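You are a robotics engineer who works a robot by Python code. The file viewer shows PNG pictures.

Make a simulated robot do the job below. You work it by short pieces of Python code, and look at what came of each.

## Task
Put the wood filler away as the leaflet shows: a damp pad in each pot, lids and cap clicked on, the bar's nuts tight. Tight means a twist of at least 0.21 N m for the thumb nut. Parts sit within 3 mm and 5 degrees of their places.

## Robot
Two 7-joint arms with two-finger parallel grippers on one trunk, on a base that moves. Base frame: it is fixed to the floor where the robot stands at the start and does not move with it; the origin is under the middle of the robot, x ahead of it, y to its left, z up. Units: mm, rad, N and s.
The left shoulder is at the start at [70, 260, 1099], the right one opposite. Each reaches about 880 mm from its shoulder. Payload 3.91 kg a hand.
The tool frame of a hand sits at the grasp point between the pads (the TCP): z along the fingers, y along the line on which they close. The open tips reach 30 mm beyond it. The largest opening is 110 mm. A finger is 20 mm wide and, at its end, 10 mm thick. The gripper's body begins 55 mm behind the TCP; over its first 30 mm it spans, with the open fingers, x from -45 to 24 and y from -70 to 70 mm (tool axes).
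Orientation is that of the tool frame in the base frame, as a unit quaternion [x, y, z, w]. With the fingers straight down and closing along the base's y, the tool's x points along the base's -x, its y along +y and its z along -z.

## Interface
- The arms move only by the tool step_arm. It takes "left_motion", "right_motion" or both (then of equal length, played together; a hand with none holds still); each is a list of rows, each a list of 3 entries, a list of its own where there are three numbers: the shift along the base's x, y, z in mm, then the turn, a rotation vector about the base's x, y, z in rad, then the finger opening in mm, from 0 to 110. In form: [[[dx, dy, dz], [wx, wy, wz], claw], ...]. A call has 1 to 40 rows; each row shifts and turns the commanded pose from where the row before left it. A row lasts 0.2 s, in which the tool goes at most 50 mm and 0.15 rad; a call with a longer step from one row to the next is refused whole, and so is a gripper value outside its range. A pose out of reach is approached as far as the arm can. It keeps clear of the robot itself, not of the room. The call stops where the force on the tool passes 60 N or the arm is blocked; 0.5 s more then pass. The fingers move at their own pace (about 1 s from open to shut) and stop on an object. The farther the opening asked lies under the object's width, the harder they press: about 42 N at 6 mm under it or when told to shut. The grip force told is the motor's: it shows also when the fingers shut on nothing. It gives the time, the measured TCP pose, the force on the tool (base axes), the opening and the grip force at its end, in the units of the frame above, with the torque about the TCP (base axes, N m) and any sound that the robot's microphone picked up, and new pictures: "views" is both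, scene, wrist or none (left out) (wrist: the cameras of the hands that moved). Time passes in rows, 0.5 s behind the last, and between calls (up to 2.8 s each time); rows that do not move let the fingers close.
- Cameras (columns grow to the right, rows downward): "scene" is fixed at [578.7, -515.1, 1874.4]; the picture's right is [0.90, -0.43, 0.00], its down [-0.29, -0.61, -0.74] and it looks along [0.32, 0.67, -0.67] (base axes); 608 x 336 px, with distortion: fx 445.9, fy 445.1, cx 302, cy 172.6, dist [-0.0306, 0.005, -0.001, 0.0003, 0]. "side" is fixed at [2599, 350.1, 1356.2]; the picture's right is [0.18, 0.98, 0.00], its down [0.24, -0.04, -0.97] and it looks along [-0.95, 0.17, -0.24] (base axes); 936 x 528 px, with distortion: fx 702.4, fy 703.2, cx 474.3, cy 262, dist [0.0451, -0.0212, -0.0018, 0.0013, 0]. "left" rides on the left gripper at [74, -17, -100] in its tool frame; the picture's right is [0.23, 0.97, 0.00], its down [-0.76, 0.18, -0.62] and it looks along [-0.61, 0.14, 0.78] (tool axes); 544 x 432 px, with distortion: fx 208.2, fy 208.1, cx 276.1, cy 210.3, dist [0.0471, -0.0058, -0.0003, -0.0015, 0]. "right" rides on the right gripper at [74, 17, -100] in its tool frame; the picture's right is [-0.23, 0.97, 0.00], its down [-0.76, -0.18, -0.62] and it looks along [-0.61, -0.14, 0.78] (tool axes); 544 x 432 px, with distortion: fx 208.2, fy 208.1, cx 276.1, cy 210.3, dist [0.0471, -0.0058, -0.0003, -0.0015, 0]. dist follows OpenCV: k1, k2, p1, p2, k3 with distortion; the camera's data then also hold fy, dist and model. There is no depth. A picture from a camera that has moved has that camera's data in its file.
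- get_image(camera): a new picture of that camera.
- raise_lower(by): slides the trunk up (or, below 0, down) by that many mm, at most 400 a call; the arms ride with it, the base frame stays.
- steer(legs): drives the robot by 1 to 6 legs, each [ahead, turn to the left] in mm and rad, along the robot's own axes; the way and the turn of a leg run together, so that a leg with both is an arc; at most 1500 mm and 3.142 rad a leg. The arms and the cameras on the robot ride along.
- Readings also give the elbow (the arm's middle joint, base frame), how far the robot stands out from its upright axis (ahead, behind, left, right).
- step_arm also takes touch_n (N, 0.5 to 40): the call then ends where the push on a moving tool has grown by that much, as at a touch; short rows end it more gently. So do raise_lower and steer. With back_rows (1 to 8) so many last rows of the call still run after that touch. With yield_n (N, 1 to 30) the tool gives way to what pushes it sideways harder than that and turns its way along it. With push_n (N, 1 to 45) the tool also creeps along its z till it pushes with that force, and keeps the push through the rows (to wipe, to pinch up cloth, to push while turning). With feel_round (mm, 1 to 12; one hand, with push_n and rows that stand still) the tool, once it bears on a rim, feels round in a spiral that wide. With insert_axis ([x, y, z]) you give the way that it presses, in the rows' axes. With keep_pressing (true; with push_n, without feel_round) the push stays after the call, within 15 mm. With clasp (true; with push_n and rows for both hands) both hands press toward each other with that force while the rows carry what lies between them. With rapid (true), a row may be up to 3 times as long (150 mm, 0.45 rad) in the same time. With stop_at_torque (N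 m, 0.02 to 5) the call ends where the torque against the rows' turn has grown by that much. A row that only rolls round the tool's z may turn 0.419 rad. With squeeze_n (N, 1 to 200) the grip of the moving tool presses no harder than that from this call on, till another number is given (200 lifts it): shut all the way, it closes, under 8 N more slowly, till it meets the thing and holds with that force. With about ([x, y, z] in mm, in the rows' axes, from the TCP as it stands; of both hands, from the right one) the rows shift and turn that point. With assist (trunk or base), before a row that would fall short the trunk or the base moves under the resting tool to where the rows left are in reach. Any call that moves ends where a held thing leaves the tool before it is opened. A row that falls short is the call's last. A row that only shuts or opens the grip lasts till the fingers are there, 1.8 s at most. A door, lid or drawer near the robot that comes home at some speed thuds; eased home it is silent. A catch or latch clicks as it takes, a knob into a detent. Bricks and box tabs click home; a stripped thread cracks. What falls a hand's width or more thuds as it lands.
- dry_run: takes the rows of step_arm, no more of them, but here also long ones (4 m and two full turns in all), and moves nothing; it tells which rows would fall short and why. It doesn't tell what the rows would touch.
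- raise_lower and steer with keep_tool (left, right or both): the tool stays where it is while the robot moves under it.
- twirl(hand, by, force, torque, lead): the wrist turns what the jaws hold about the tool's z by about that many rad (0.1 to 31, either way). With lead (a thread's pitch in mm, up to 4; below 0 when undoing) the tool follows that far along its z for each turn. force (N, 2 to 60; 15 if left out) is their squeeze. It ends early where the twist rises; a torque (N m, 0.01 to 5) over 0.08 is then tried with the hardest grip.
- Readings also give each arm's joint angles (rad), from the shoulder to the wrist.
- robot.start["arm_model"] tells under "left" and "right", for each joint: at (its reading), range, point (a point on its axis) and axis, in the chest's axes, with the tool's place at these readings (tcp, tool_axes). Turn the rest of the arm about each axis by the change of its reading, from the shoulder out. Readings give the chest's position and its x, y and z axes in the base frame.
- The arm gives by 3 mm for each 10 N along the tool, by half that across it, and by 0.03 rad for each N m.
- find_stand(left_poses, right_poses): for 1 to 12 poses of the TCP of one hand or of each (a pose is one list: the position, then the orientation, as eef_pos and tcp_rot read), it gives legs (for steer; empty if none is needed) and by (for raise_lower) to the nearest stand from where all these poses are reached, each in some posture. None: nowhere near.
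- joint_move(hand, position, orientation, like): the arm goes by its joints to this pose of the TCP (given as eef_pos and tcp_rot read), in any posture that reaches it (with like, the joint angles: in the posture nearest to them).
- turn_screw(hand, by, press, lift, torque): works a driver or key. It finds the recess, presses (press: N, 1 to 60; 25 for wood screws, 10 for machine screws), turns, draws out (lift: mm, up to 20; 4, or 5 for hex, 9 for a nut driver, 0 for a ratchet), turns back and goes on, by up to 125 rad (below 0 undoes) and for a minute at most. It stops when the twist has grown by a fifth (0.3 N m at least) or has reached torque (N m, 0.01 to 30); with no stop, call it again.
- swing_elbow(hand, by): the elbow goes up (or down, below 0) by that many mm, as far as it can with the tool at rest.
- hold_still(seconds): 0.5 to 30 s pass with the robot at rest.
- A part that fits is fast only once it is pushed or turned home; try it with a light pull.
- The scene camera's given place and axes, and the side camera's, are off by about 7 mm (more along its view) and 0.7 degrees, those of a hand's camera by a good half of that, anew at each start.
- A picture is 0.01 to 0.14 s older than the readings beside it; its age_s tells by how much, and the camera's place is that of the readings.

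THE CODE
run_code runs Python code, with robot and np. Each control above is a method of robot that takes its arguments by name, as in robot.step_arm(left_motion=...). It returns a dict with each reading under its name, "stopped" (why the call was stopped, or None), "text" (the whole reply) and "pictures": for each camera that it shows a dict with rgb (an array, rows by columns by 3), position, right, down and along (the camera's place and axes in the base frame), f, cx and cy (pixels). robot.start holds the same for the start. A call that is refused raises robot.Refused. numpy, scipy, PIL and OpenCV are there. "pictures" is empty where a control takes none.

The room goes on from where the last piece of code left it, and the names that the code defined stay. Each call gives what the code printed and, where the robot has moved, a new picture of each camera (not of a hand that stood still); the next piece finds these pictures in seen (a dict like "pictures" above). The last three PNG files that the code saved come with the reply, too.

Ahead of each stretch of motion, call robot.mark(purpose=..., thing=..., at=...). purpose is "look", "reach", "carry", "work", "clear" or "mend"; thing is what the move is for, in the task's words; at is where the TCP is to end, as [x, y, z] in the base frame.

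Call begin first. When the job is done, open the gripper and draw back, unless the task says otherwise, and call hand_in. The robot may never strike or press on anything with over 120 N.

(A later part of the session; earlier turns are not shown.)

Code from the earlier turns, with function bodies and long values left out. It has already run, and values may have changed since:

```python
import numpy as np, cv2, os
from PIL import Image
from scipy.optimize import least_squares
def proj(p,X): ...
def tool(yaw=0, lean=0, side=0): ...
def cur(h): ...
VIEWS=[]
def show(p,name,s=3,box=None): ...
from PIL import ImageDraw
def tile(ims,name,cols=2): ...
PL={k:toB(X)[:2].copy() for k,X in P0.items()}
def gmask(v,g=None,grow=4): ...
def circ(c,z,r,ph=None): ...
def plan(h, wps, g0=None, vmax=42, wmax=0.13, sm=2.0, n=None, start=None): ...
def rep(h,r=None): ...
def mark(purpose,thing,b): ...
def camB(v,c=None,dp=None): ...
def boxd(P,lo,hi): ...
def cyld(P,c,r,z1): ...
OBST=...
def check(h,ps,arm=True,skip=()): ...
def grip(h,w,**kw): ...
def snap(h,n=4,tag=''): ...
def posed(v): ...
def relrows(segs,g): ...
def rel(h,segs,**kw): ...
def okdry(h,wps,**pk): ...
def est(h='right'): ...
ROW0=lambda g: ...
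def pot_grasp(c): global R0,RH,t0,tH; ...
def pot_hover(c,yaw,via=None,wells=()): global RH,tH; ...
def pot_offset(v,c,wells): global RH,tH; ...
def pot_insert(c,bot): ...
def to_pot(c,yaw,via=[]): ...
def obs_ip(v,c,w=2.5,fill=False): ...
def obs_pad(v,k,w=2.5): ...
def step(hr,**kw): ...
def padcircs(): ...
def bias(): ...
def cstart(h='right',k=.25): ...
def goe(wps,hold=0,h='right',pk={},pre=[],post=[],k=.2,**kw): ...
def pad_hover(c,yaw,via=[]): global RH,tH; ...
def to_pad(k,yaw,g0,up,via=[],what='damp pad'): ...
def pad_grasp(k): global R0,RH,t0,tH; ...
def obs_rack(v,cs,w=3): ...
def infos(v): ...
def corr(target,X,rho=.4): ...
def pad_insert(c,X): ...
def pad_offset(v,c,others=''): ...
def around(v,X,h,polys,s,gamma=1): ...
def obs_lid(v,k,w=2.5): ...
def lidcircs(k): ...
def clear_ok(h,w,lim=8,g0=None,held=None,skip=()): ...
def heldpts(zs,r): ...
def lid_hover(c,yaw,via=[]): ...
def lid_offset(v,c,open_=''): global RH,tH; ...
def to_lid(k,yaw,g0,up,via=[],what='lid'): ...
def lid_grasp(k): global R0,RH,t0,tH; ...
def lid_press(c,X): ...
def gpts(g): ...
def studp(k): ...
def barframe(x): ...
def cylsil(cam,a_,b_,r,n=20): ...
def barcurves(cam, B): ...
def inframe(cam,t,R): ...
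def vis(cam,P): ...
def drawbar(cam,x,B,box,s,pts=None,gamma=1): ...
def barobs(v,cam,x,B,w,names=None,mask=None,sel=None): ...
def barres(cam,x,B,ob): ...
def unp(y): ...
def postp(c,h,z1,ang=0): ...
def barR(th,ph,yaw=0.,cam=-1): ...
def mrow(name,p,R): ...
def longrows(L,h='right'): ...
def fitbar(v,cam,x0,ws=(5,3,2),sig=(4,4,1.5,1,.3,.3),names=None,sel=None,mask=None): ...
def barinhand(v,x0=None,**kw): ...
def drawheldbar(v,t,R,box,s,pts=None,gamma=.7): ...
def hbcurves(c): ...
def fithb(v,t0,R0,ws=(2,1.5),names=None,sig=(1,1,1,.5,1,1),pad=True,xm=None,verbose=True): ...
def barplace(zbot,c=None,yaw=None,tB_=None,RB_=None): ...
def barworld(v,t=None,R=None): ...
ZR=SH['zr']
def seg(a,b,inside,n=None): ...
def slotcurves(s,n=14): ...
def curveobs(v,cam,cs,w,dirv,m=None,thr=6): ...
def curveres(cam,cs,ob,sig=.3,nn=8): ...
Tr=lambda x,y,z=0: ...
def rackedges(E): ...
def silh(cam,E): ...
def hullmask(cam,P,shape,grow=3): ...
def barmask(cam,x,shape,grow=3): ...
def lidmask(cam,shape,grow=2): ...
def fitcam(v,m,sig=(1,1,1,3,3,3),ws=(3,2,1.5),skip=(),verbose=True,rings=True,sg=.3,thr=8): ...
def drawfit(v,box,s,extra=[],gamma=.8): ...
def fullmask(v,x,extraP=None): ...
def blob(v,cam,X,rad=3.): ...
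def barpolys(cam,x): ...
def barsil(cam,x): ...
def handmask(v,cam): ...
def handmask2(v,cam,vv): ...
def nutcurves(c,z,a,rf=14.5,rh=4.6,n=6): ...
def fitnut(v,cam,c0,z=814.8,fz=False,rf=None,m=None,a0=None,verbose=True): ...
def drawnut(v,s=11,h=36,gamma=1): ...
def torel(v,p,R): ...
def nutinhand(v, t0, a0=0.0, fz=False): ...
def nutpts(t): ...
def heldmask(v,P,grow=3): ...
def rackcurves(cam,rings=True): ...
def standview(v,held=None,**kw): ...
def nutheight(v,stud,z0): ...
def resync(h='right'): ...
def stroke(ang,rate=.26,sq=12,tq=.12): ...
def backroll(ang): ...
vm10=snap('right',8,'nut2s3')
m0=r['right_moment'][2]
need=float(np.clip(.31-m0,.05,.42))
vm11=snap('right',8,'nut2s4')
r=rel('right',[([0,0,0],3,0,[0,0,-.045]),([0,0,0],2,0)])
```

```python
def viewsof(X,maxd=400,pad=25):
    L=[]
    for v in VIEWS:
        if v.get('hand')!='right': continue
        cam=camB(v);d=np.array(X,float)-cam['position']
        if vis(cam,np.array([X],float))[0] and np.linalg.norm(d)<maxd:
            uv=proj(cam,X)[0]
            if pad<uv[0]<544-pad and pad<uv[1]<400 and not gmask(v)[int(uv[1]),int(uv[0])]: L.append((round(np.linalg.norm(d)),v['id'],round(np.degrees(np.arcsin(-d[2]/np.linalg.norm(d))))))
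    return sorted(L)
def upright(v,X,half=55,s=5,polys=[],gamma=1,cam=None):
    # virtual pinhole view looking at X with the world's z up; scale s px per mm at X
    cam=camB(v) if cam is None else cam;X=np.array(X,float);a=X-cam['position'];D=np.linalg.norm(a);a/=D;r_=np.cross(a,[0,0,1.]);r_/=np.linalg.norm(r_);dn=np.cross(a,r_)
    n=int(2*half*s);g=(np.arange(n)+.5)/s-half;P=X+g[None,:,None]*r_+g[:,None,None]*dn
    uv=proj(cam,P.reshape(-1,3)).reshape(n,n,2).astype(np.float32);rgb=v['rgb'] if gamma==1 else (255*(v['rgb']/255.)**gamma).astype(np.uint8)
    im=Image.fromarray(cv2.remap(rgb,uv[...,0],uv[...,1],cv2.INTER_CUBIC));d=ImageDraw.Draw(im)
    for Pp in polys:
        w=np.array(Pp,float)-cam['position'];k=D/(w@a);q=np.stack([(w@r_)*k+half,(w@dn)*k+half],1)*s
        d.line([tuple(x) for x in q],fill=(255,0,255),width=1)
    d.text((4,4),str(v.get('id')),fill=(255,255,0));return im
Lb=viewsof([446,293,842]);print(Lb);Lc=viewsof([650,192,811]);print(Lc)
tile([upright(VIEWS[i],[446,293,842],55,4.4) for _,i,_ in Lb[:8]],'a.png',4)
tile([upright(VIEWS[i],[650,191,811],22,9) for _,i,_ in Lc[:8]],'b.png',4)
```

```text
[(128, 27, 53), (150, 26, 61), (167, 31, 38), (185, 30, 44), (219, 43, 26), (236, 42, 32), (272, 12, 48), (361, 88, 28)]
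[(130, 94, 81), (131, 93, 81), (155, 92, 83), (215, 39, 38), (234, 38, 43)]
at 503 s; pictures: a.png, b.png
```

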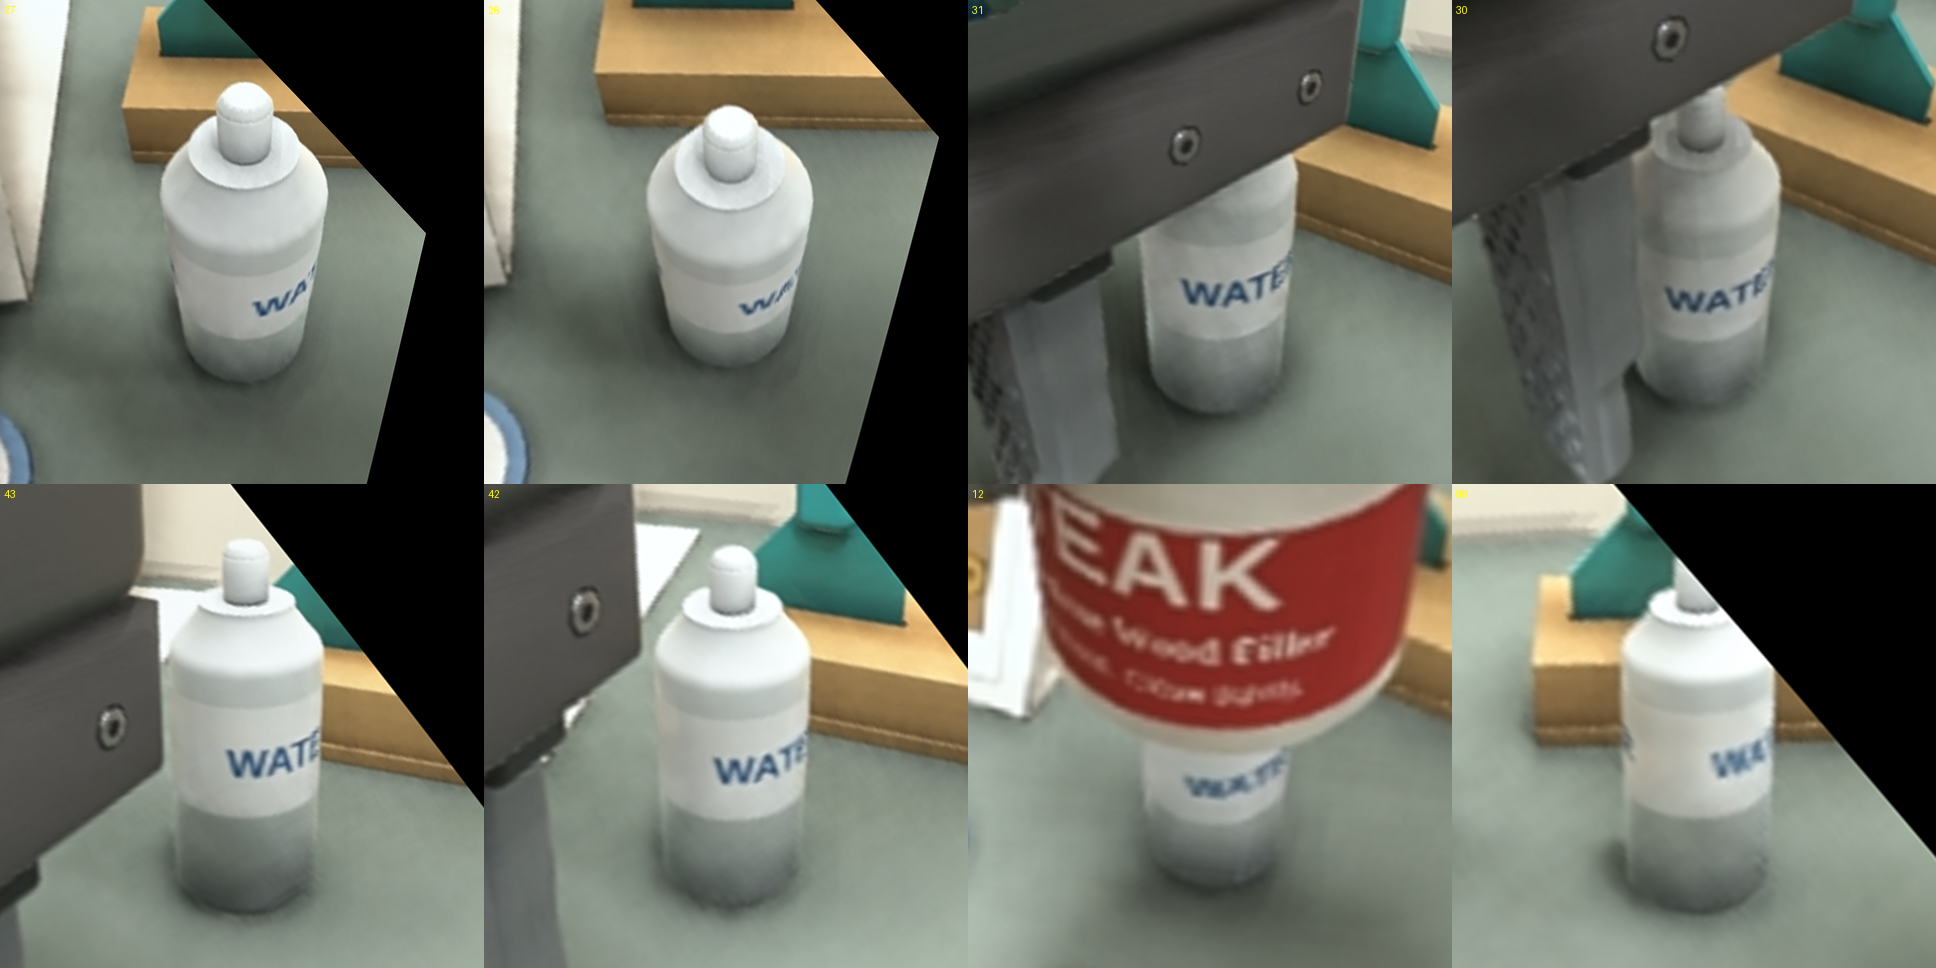

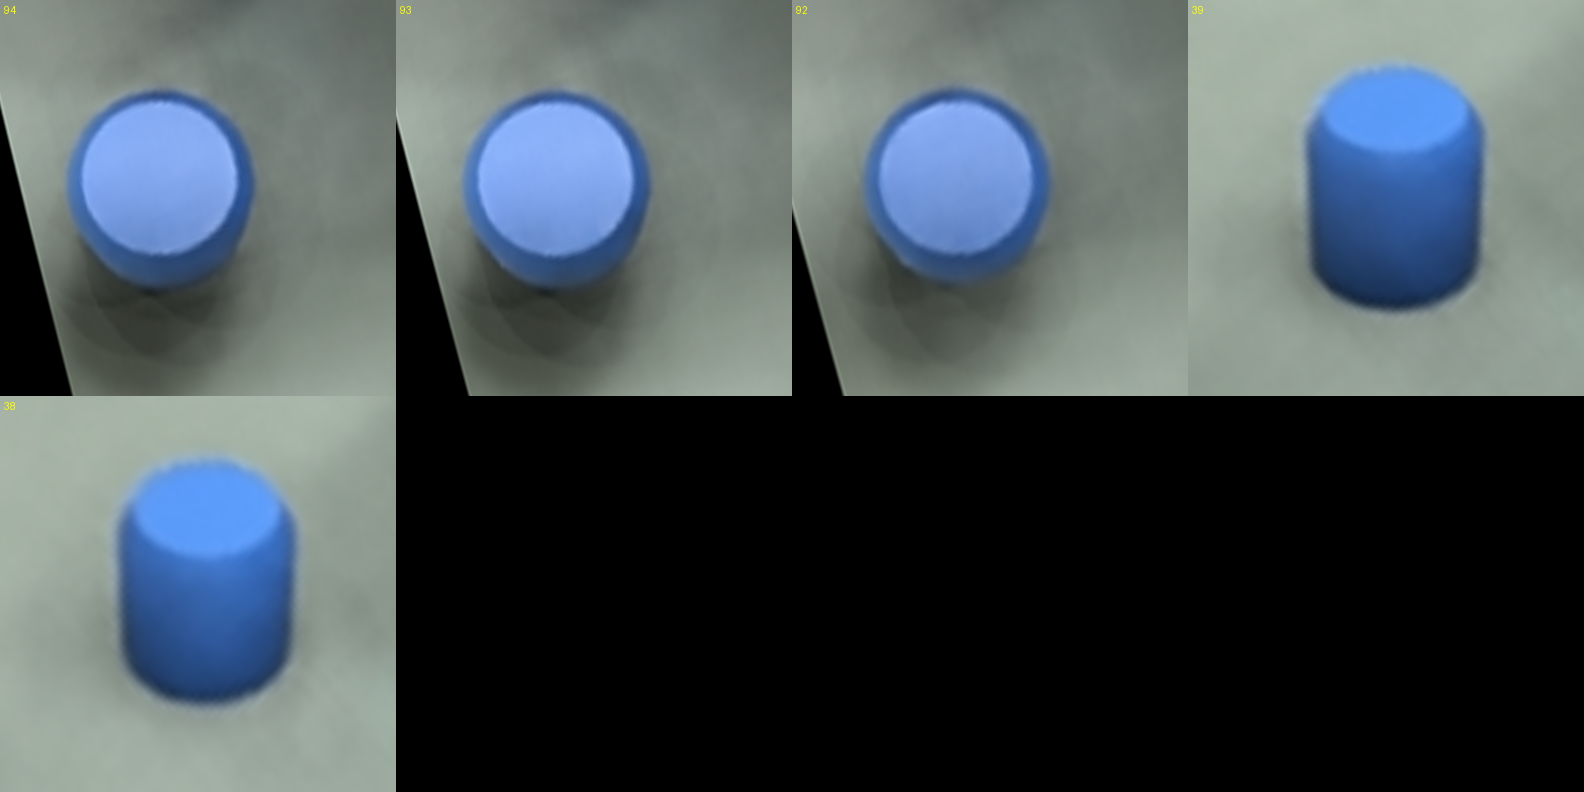

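```python
def ccurve(cam,c,z,r_,part='all',n=48,span=80):
    if part=='all': ph=np.linspace(0,2*np.pi,n,endpoint=False)
    else:
        a=np.arctan2(*(cam['position'][:2]-c)[::-1])+(0 if part=='near' else np.pi);ph=a+np.radians(np.linspace(-span,span,n//2))
    return circ(c,z,r_,ph),circ(c,z,r_,ph+.01),np.array([[c[0],c[1],z]]*len(ph))
def botcurves(cam,c,z0,G):
    c=np.array(c,float);cs={}
    for i,q in enumerate(cylsil(cam,np.r_[c,z0+18],np.r_[c,z0+G['h1']-3],G['r'],20)): cs['b%d'%i]=q
    for i,q in enumerate(cylsil(cam,np.r_[c,z0+G['h2']+4],np.r_[c,z0+G['h3']-3],G['rs'],8)): cs['s%d'%i]=q
    cs['col']=ccurve(cam,c,z0+G['h2'],G['rc'],'near',span=100);cs['sb']=ccurve(cam,c,z0+G['h2'],G['rs'],'near',24,60);cs['tip']=ccurve(cam,c,z0+G['h3']-1,G['rs']-1,'far',24,60)
    cs['lab0']=ccurve(cam,c,z0+G['l0'],G['r'],'near',span=55);cs['lab1']=ccurve(cam,c,z0+G['l1'],G['r'],'near',span=55)
    return cs
BD={'b0':(-1,-1,-1),'b1':(-1,-1,-1),'s0':(-1,-1,-1),'s1':(-1,-1,-1),'col':(-1,-1,-1),'sb':(1,1,1),'tip':(-1,-1,-1),'lab0':(-1,-1,-1),'lab1':(1,.8,.6)}
BG=dict(r=16.7,h1=59,h2=69,h3=84,rs=4.8,rc=10.5,l0=24,l1=52)
def multifit(vs,curvef,x0,sig,dirv,ws=(4,2.5,1.5),masks=None,thr=6,dps=.5):
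    x=np.r_[x0,np.zeros(3*len(vs))];n=len(x0)
    def cams(x): return [dict(c,position=c['position']+x[n+3*i:n+3*i+3]) for i,c in enumerate(C0)]
    C0=[camB(v) for v in vs]
    for w_ in ws:
        obs=[curveobs(v,c,curvef(c,x[:n]),w_,dirv,m=None if masks is None else masks[i],thr=thr) for i,(v,c) in enumerate(zip(vs,cams(x)))]
        s=least_squares(lambda x:np.concatenate([curveres(c,curvef(c,x[:n]),ob) for c,ob in zip(cams(x),obs)]+[(x[:n]-x0)/np.array(sig),x[n:]/dps]),x,loss='soft_l1',f_scale=.7);x=s.x
    sd=np.sqrt(np.diag(np.linalg.inv(s.jac.T@s.jac)))[:n];print(x[:n].round(2),'+-',sd.round(2),'rms',np.sqrt(np.mean(s.fun**2)).round(2));return x[:n],cams(x),obs
ks=['r','h2','h3','rs','rc','l0','l1']
vs=[VIEWS[i] for i in(27,26,43,42)]
f=lambda cam,x:botcurves(cam,x[:2],799.8,{**BG,**dict(zip(ks,x[2:]))})
x,cs_,obs=multifit(vs,f,np.r_[446.3,293.3,[BG[k] for k in ks]],[3,3,1,3,3,1,1,4,4],BD);BG.update(dict(zip(ks,x[2:])));PL['bottle']=x[:2]
tile([upright(v,[*x[:2],842],55,4.4,[q[0] for q in f(c,x).values()]+[circ(x[:2],799.8,BG['r']),circ(x[:2],799.8+BG['h1'],BG['r'])],cam=c) for v,c in zip(vs,cs_)],'a.png',4)
def capcurves(cam,c,z0,G):
    c=np.array(c,float);cs={'top':ccurve(cam,c,z0+G['h'],G['rt'])}
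    d=cam['position']-np.r_[c,z0+G['h']];el=np.degrees(np.arctan2(d[2],np.hypot(*d[:2])))
    if el<70:
        for i,q in enumerate(cylsil(cam,np.r_[c,z0+3],np.r_[c,z0+G['h']-4],G['r'],10)): cs['b%d'%i]=q
        cs['bot']=ccurve(cam,c,z0,G['r'],'near',span=65)
    return cs
CD={'top':(-.6,-1,-1),'b0':(1,.6,-.6),'b1':(1,.6,-.6),'bot':(1,1,.3)}
vs=[VIEWS[i] for i in(94,93,92,39,38)]
f=lambda cam,x:capcurves(cam,x[:2],799.8,dict(h=x[2],rt=x[3],r=x[4]))
x,cs_,obs=multifit(vs,f,np.r_[650,194,22,8,9.5],[4,4,3,1,1],CD,ws=(6,3,1.5));CG=dict(h=x[2],rt=x[3],r=x[4]);PL['cap']=x[:2]
tile([upright(v,[*x[:2],811],22,9,[q[0] for q in f(c,x).values()],cam=c) for v,c in zip(vs,cs_)],'b.png',5)
```

```text
[446.83 293.77  17.05  71.2   84.8    4.41  10.18  27.38  53.49] +- [0.33 0.64 0.09 0.64 0.6  0.04 0.07 0.78 0.7 ] rms 0.94
[650.95 194.66  21.     8.01   9.81] +- [0.32 0.32 0.15 0.03 0.04] rms 0.54
at 503 s; pictures: a.png, b.png
```

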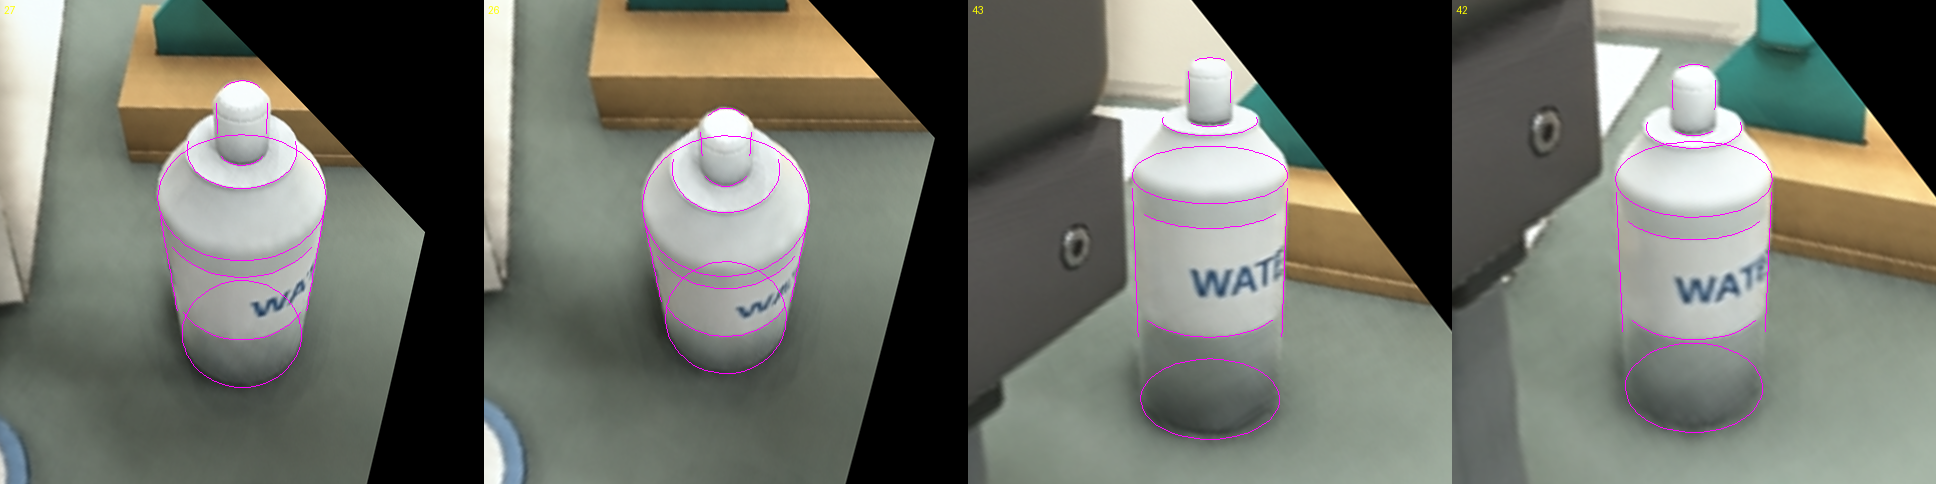

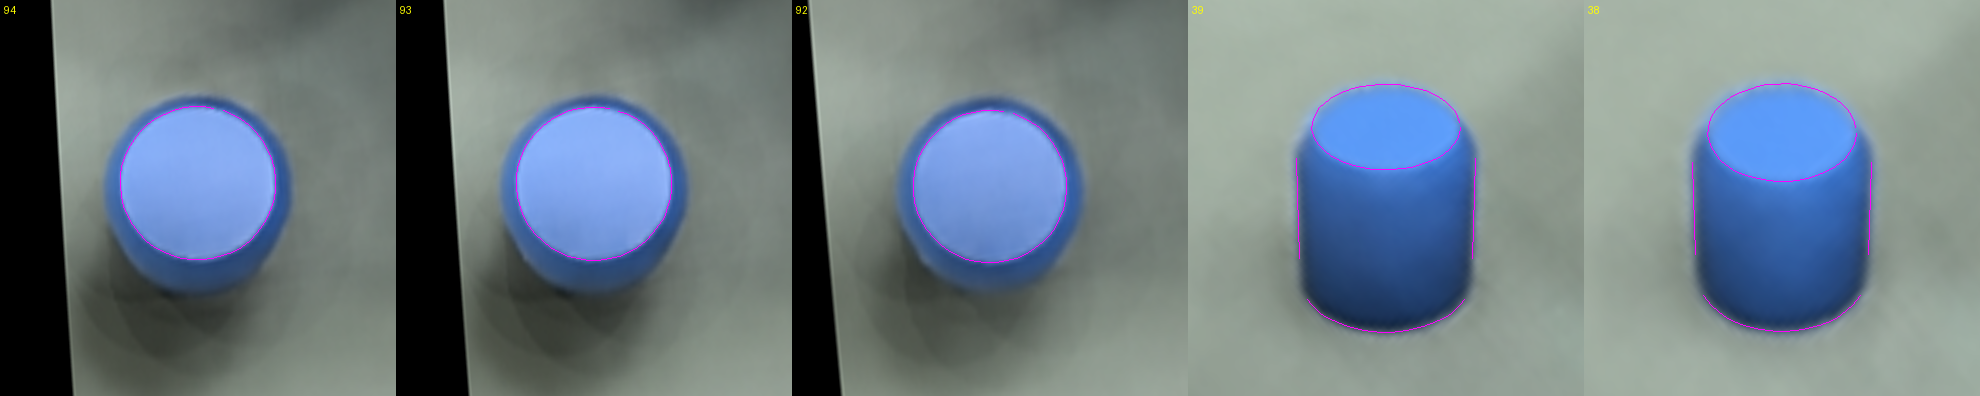

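```python
OBST['nutL']=lambda P:cyld(P,PL['sL'],15,889)
OBST['bottle']=lambda P:np.minimum(cyld(P,PL['bottle'],17.2,866),cyld(P,PL['bottle'],10.5,885))
mark('clear','second thumb nut',cur('right')[0]);r=grip('right',44);rep('right');resync()
p0,R0=cur('right');hb=np.r_[PL['bottle'],905];R90=tool(90)
w=[(p0+[0,0,30],None,44,16),([120,115,950],None,48),(hb+[-14,-8,34],R90,50),(hb,R90,50,16)]
ps=plan('right',w,g0=44);print(len(ps));check('right',ps[2:],skip=('table',))
if clear_ok('right',w,lim=3,g0=44,skip=('table',)):
    mark('reach','water bottle',hb);r=goe(w,hold=1);print(r['stopped']);rep('right');print(r['right_joint angles'])
    vo1=snap('right',6,'bothover');show(vo1,'a.png',2)
    f=lambda cam,x:botcurves(cam,x[:2],799.8,BG)
    x,cs_,obs=multifit([vo1],f,PL['bottle'],[3,3],BD,dps=.01);print(posed(vo1)[0],[(o[0],len(o[1])) for o in obs[0]])
    upright(vo1,[*x[:2],850],45,9,[q[0] for q in f(cs_[0],x).values()]).save('b.png')
```

```text
right t 503.3 p [  2.47  33.82 906.3 ] yaw 121.28 z [-0.21 -0.24] F [-0.17 -0.14 -0.3 ] M [ 0.01 -0.03  0.01] w 43.8 gf 0.1
   meas-cmd [ 0.86 -0.77  1.06]
right t 503.3 p [  2.47  33.82 906.3 ] yaw 121.28 z [-0.21 -0.24] F [-0.17 -0.14 -0.3 ] M [ 0.01 -0.03  0.01] w 43.8 gf 0.1
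20
{'leaf': (52, 'hand', 13), 'knives': (35, 'hand', 17), 'bottle': (12, 'hand', 15), 'studs': (17, 'hand', 0), 'pots': (30, 'hand', 0), 'bar': (17, 'hand', 0), 'nutL': (9, 'hand', 0)} ikerr 0.0 q [ 1.36  0.97 -1.76  1.37 -1.19 -0.05  1.01]
elbow [ 617.31  160.03 1260.26] j5 [ 448.72  296.87 1172.54] j6 [ 446.87  293.8  1095.05] reach 543.8992374048414
clear {'knives': (35, 19), 'bottle': (12, 17), 'studs': (16, 1), 'pots': (17, 0), 'bar': (3, 0), 'nutL': (9, 2)}
right t 507.5 p [445.82 292.02 904.  ] yaw 90.01 z [ 0.11 -0.02] F [0.89 0.04 0.  ] M [0.01 0.03 0.04] w 48.9 gf 0.1
   meas-cmd [-1.01 -1.76 -1.  ]
None
right t 507.5 p [445.82 292.02 904.  ] yaw 90.01 z [ 0.11 -0.02] F [0.89 0.04 0.  ] M [0.01 0.03 0.04] w 48.9 gf 0.1
[1.47, 0.949, -1.976, 1.407, -1.082, 0.017, 1.08]
[447.32 293.73] +- [0.06 0.06] rms 1.27
[445.39 292.69 904.82] [('b0', 20), ('b1', 20), ('s0', 8), ('s1', 8), ('col', 6), ('sb', 8), ('tip', 12), ('lab0', 22), ('lab1', 24)]
at 507 s; pictures: scene, right, side, a.png, b.png
```

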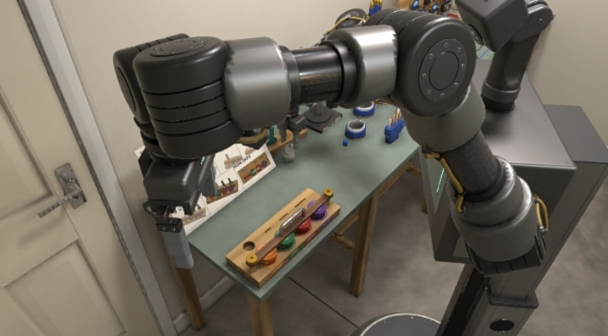

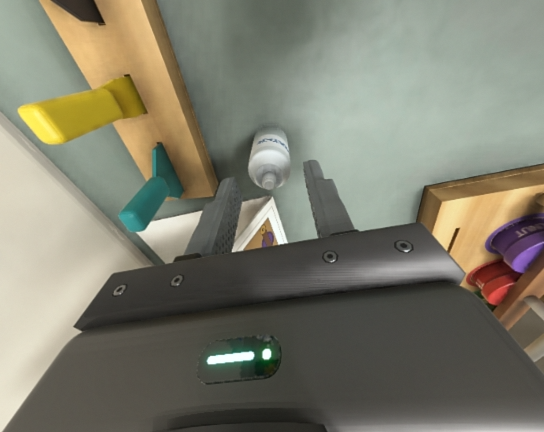

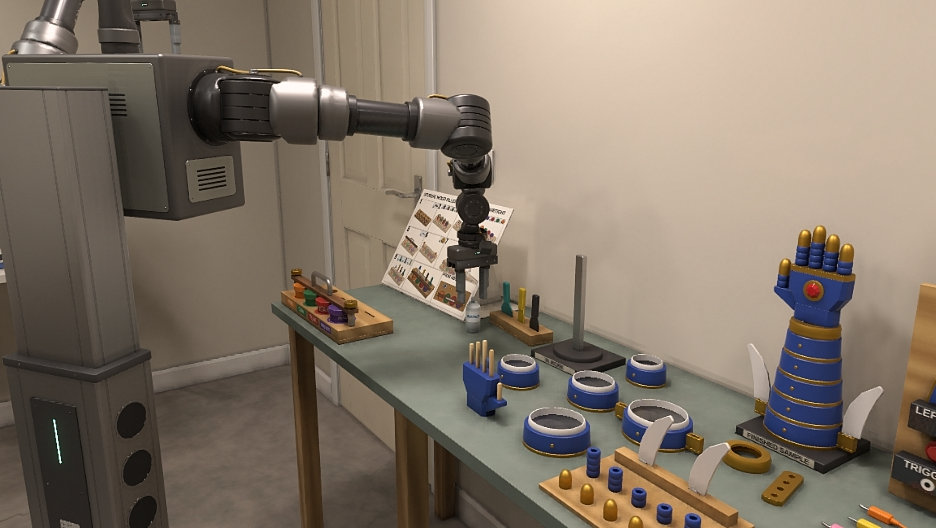

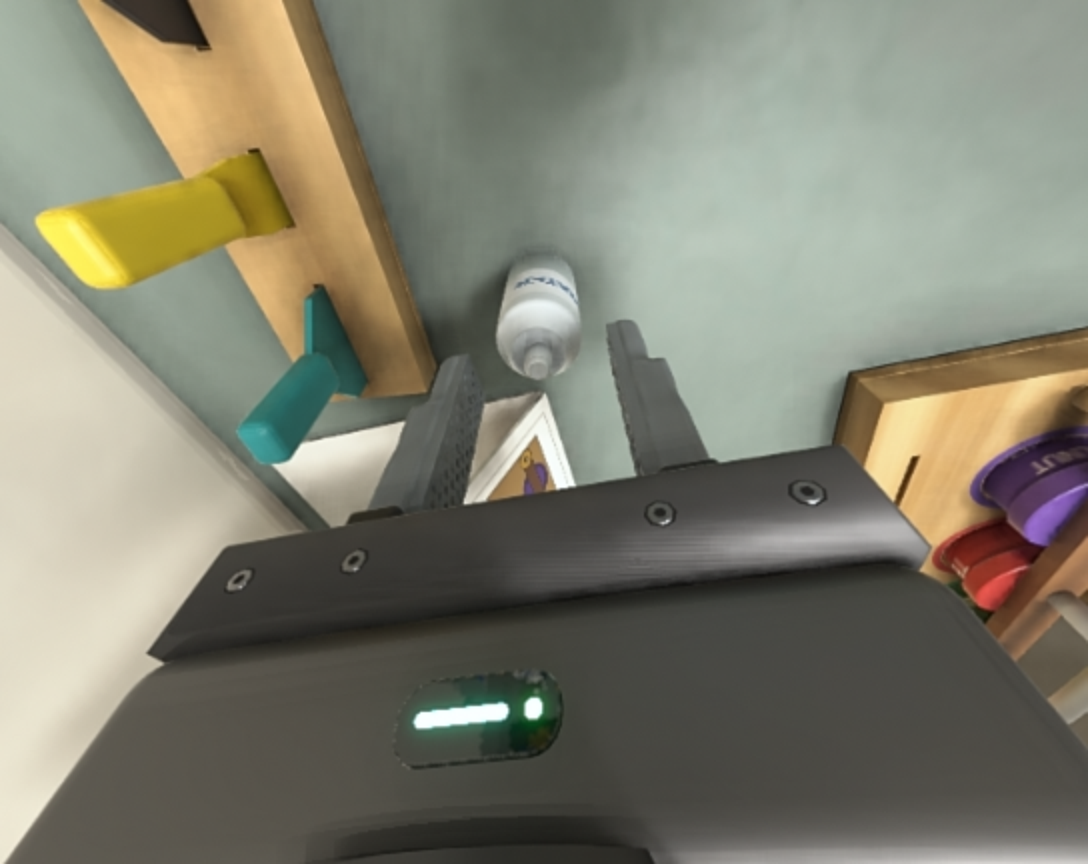

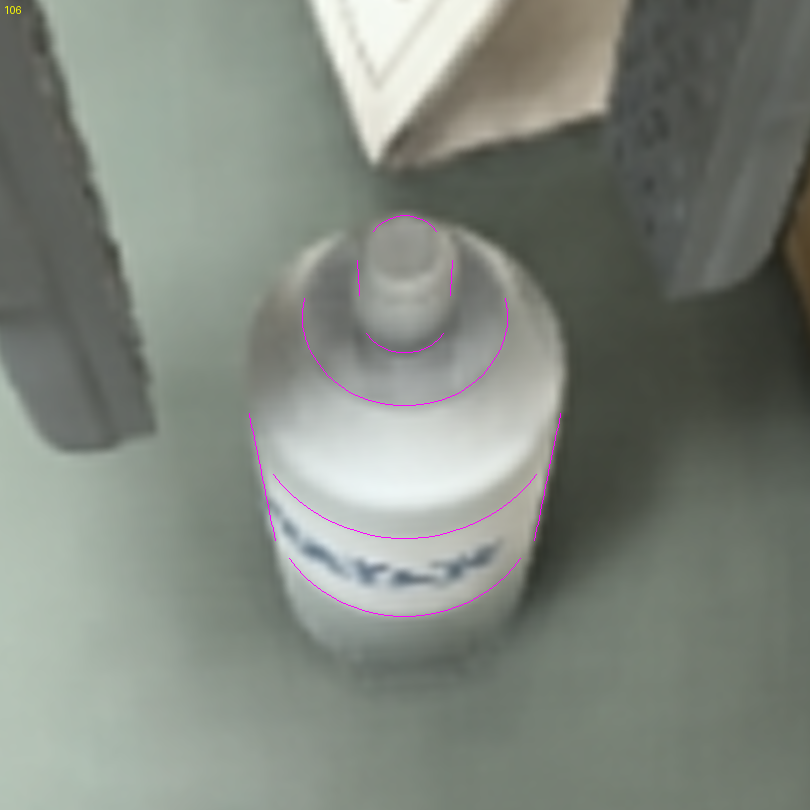

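```python
xb_=x.copy();d,rv=torel(vo1,[*xb_,864],R90);d[:2]=corr(xb_,posed(vo1)[0],rho=.6);print(d)
mark('reach','water bottle',[*xb_,864])
r=rel('right',[(d*[1,1,.6],3,48,rv),(d*[0,0,.4],3,44)]);print(r['stopped']);rep('right')
vo2=snap('right',6,'botat');x,cs_,obs=multifit([vo2],f,xb_,[3,3],BD,dps=.01);p0,R0=posed(vo2);tt=R0.T@(np.r_[x,850]-p0);print('bottle in tool',tt)
if abs(tt[0])<2.5 and abs(tt[1])<2:
    r=grip('right',0,squeeze_n=12);rep('right')
    vo3=snap('right',6,'botgrip');x,cs_,obs=multifit([vo3],f,x,[3,3],BD,dps=.01,ws=(2.5,1.5));p0,R0=posed(vo3)
    tO=R0.T@(np.r_[x,799.8]-p0);RO=R0.T;print('base in tool',tO)
    upright(vo3,[*x[:2],850],45,9,[q[0] for q in f(cs_[0],x).values()]).save('b.png');show(vo3,'a.png',2)
```

```text
[  1.38   0.64 -40.82]
right t 509.0 p [447.68 294.47 865.8 ] yaw 90.13 z [ 0.11 -0.02] F [ 0.28 -0.35  0.6 ] M [0.02 0.   0.03] w 43.9 gf 0.0
   meas-cmd [-0.53  0.06  1.62]
None
right t 509.0 p [447.68 294.47 865.8 ] yaw 90.13 z [ 0.11 -0.02] F [ 0.28 -0.35  0.6 ] M [0.02 0.   0.03] w 43.9 gf 0.0
[447.   293.58] +- [0.07 0.08] rms 1.71
bottle in tool [-0.72  1.12 15.73]
right t 510.3 p [447.35 294.73 865.4 ] yaw 90.13 z [ 0.11 -0.02] F [0.13 0.05 1.2 ] M [ 0.01 -0.01  0.02] w 33.0 gf 11.2
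   meas-cmd [-0.85  0.31  1.22]
right t 510.3 p [447.35 294.73 865.4 ] yaw 90.13 z [ 0.11 -0.02] F [0.13 0.05 1.2 ] M [ 0.01 -0.01  0.02] w 33.0 gf 11.2
[446.53 294.82] +- [0.06 0.08] rms 1.19
base in tool [-0.96  0.15 65.53]
at 510 s; pictures: scene, right, side, b.png, a.png
```

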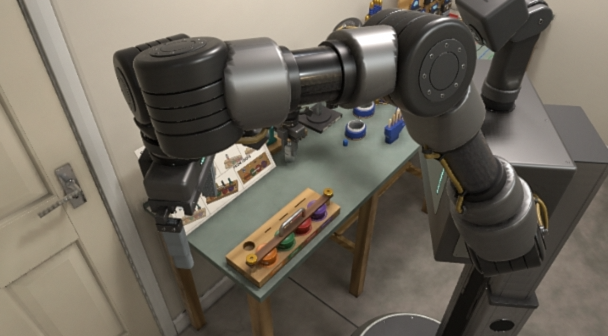

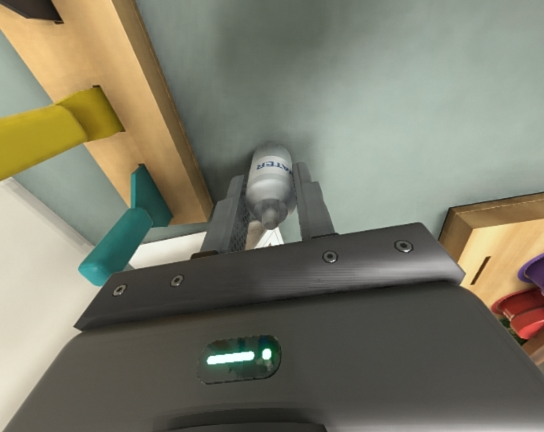

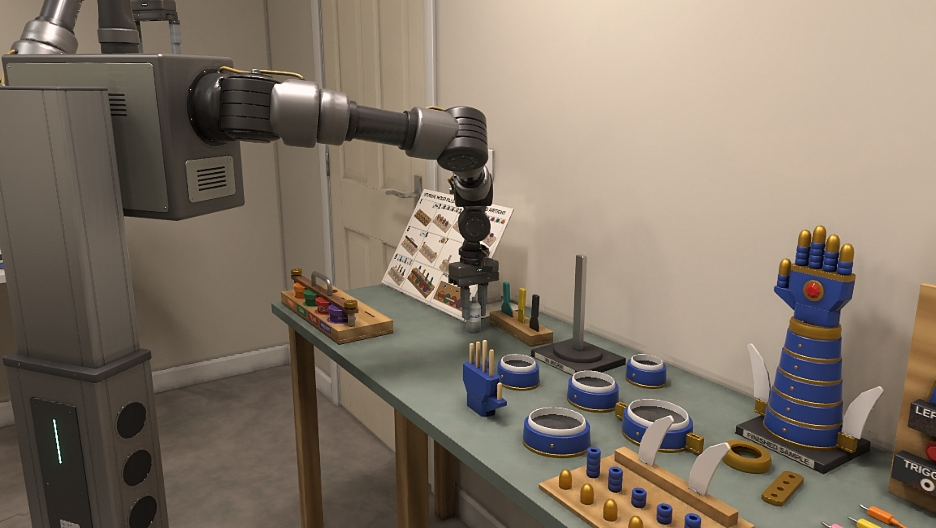

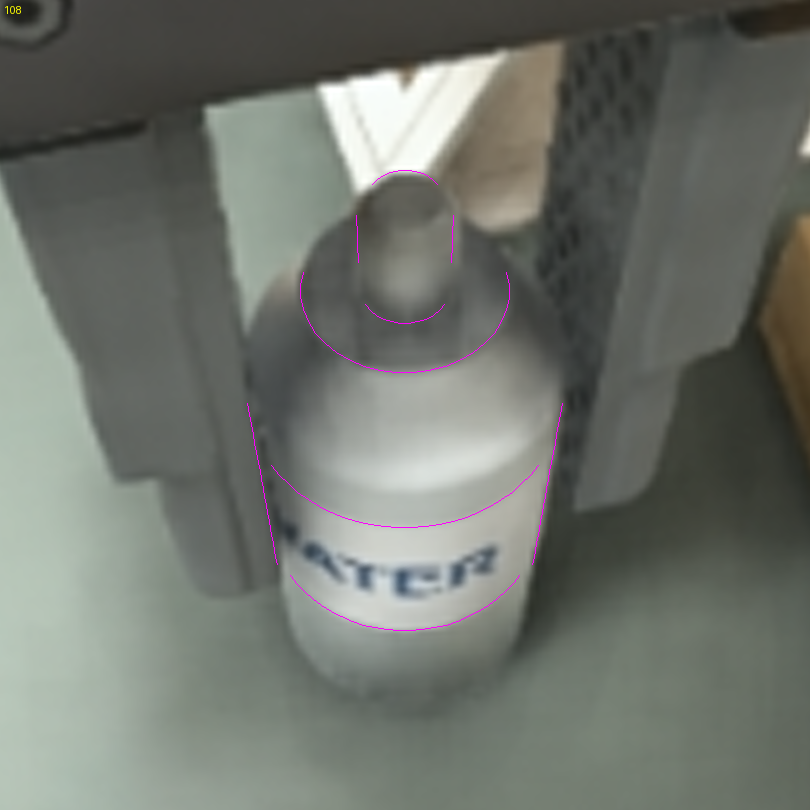

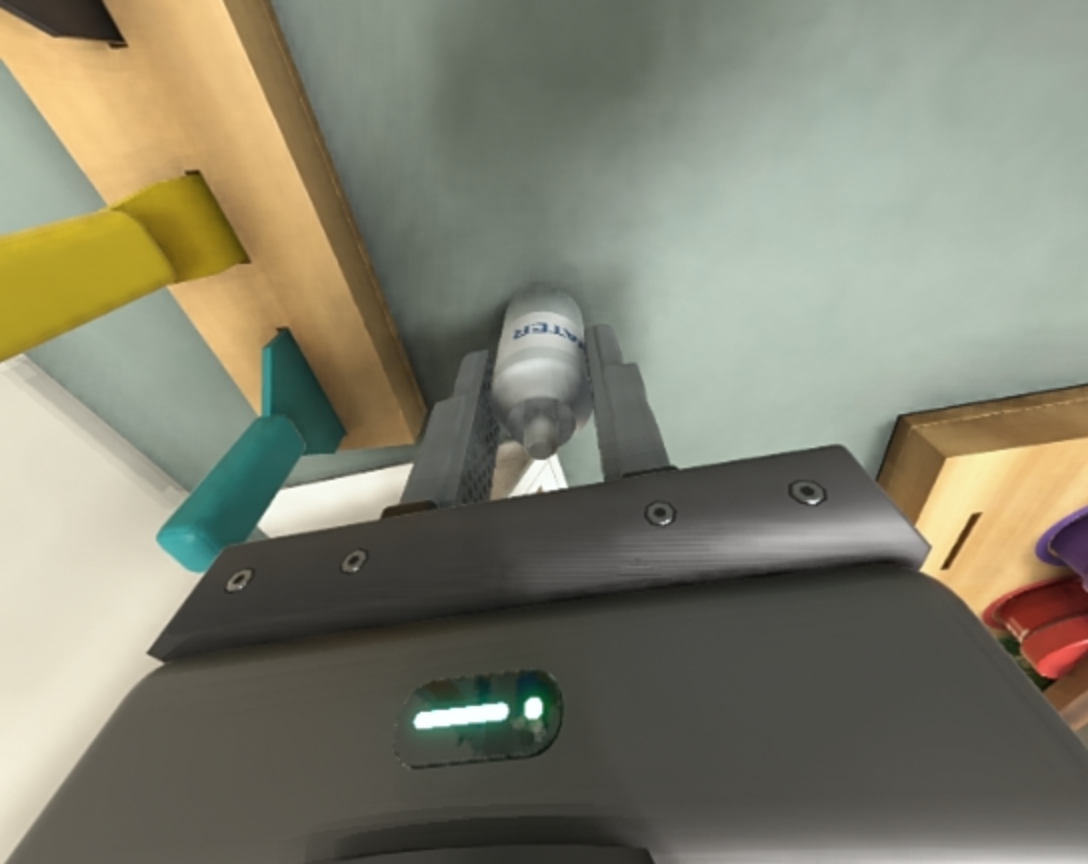

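```python
tO=np.array([-.8,.1,65.5])
def botpts(t): return np.vstack([circ(t[:2],t[2]-z,r_,np.arange(16)*np.pi/8) for z,r_ in((0,17),(30,17),(60,17),(71,10.3),(85,4.5))])
OBST['rack']=lambda P:boxd(P,[-14,-5,800],[356,132,831.8])
hw_=np.r_[PL['wB'],838]-R90@tO;p0=cur('right')[0];print(hw_)
w=[(p0+[-10,-12,52],None,0,22),(hw_+[14,8,16],R90,0,36),(hw_,R90,0,12)]
if clear_ok('right',w,lim=4,held=botpts(tO)[16:],skip=('table','bottle')):
    mark('carry','water bottle',hw_);r=goe(w,hold=2);print(r['stopped']);rep('right');print(r['right_joint angles'])
    vo4=snap('right',8,'botwell');show(vo4,'a.png',2)
    p0,R0=standview(vo4,botpts(tO));Xo=p0+R0@tO;print('base',Xo,'well',PL['wB'],np.degrees(R0[:2,2]))
    f2=lambda cam,x:botcurves(cam,x[:2],Xo[2],BG)
    x,cs_,obs=multifit([vo4],f2,Xo[:2],[3,3],BD,dps=.01,ws=(2,1.5),masks=[gmask(vo4,grow=0)])
    upright(vo4,[*Xo[:2],870],50,9,[q[0] for q in f2(cs_[0],Xo).values()]+[circ(PL['wB'],ZR,17.9),circ(Xo[:2],Xo[2],17)]).save('b.png')
```

```text
[ 56.19 104.78 903.5 ]
clear {'knives': (21, 0), 'pots': (18, 18), 'bar': (30, 18), 'nutL': (43, 18), 'rack': (36, 18)}
right t 514.4 p [ 55.37 104.95 904.4 ] yaw 89.79 z [-0.36 -0.04] F [-0.62 -0.16  0.1 ] M [ 0.02  0.   -0.01] w 33.0 gf 11.6
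   meas-cmd [-1.08  0.22  1.2 ]
None
right t 514.4 p [ 55.37 104.95 904.4 ] yaw 89.79 z [-0.36 -0.04] F [-0.62 -0.16  0.1 ] M [ 0.02  0.   -0.01] w 33.0 gf 11.6
[1.414, 0.026, -1.871, 1.07, -1.223, 0.003, 1.677]
dp [ 0.22 -0.35  0.67 -1.57  1.3   2.06] +- [0.23 0.27 0.22 2.74 2.74 1.17] [('eb', 36), ('ef', 18), ('s1f', 14), ('s1b', 14), ('s1l', 3), ('s1r', 3), ('wB', 14), ('wG', 20)] rms 0.38
base [ 54.64 104.73 839.38] well [ 55.39 104.68] [-0.41 -0.1 ]
[ 55.1  104.93] +- [0.06 0.07] rms 1.56
at 514 s; pictures: scene, right, side, a.png, b.png
```

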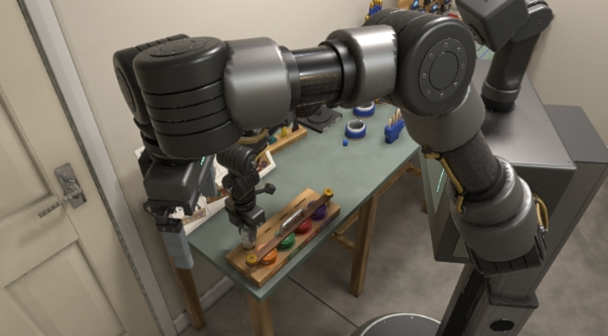

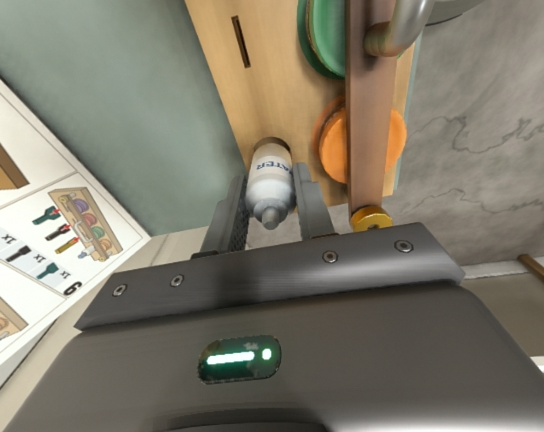

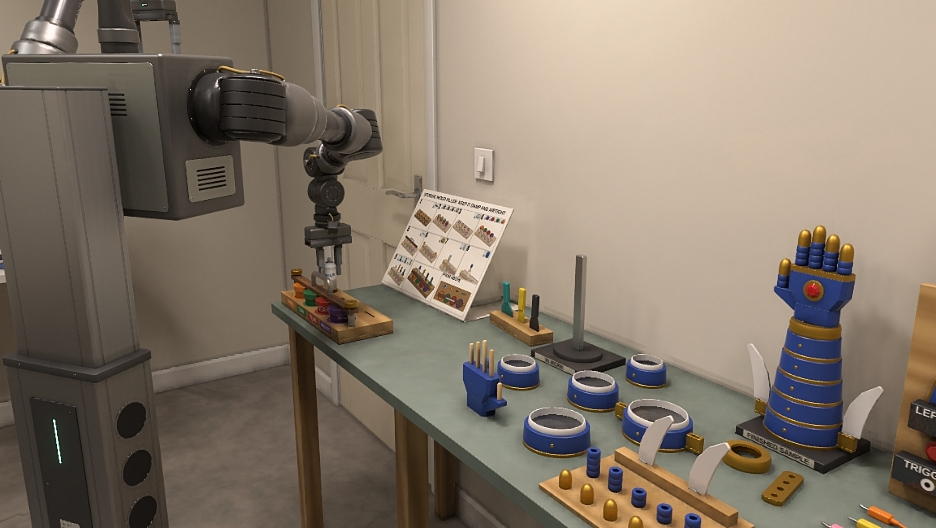

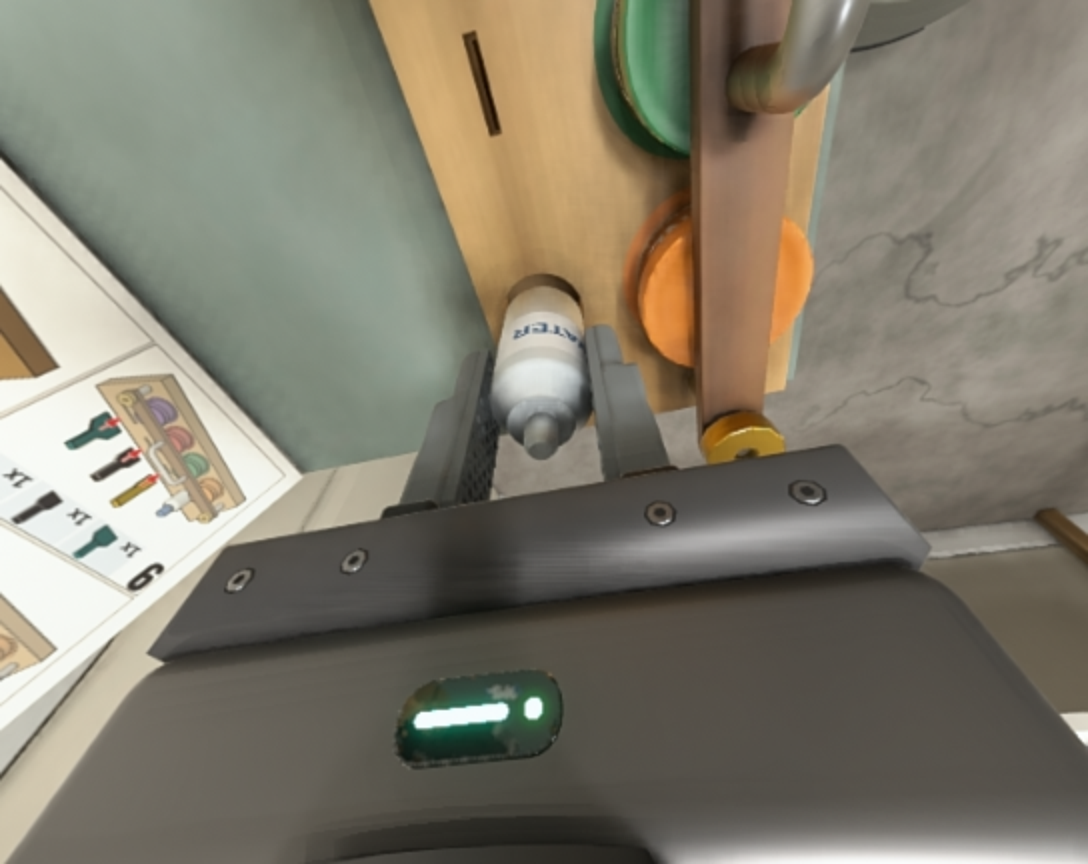

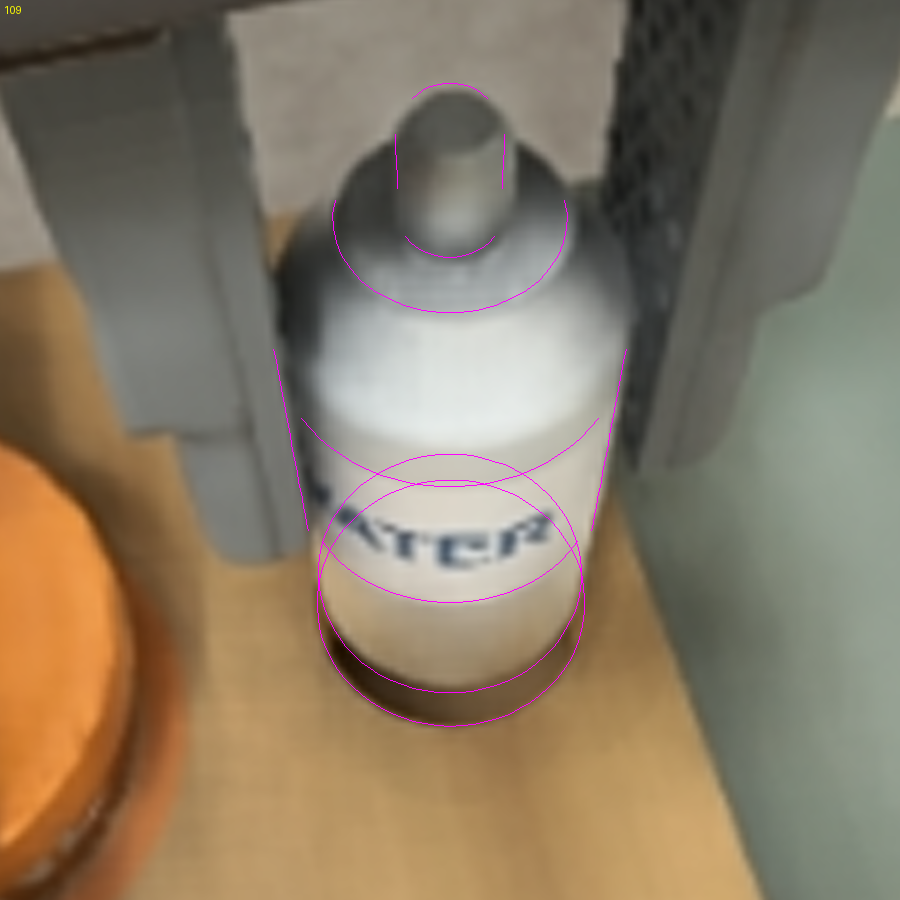

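```python
pt=np.r_[PL['wB'],835]-R90@tO;d,rv=torel(vo4,pt,R90);d[:2]*=.7;print(d,np.degrees(rv))
mark('carry','water bottle',pt+[0,0,-23])
r=rel('right',[(d,2,0,rv),([0,0,-6],4),([0,0,-13],5),([0,0,-10],7)],touch_n=3.5);print(r['stopped']);rep('right')
vo5=snap('right',8,'botin');p0,R0=standview(vo5,botpts(tO));Xo=p0+R0@tO;print('base',Xo,np.degrees(R0[:2,2]))
f2=lambda cam,x:botcurves(cam,x[:2],Xo[2],BG)
upright(vo5,[*Xo[:2],855],50,9,[q[0] for q in f2(camB(vo5),Xo).values()]+[circ(PL['wB'],ZR,17.9)]).save('b.png')
```

```text
[ 0.19 -0.12 -4.37] [ 0.1  -0.41  0.05]
right t 518.5 p [ 54.82 104.43 874.6 ] yaw 90.01 z [ 0.34 -0.07] F [-0.08 -0.18  0.9 ] M [ 0.04  0.02 -0.01] w 33.0 gf 11.8
  >> stopped in row 18 (right hand): the force on the tool changed by as much as was asked; the commanded pose now lies on the row's line, as far along as the tool got ["stopped in row 18 (right hand): the force on the tool changed by as much as was asked; the commanded pose now lies on the row's line, as far along as the tool got"]
   meas-cmd [-1.83 -0.18  0.38]
stopped in row 18 (right hand): the force on the tool changed by as much as was asked; the commanded pose now lies on the row's line, as far along as the tool got
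right t 518.5 p [ 54.82 104.43 874.6 ] yaw 90.01 z [ 0.34 -0.07] F [-0.08 -0.18  0.9 ] M [ 0.04  0.02 -0.01] w 33.0 gf 11.8
dp [ 0.11  0.01  0.76 -2.65  1.93 -0.4 ] +- [0.13 0.18 0.15 2.3  1.99 1.11] [('eb', 33), ('ef', 15), ('s1f', 14), ('s1b', 14), ('s1l', 3), ('s1r', 3), ('wG', 18), ('el', 4)] rms 0.38
base [ 55.16 104.29 810.3 ] [ 0.21 -0.22]
at 519 s; pictures: scene, right, side, b.png
```

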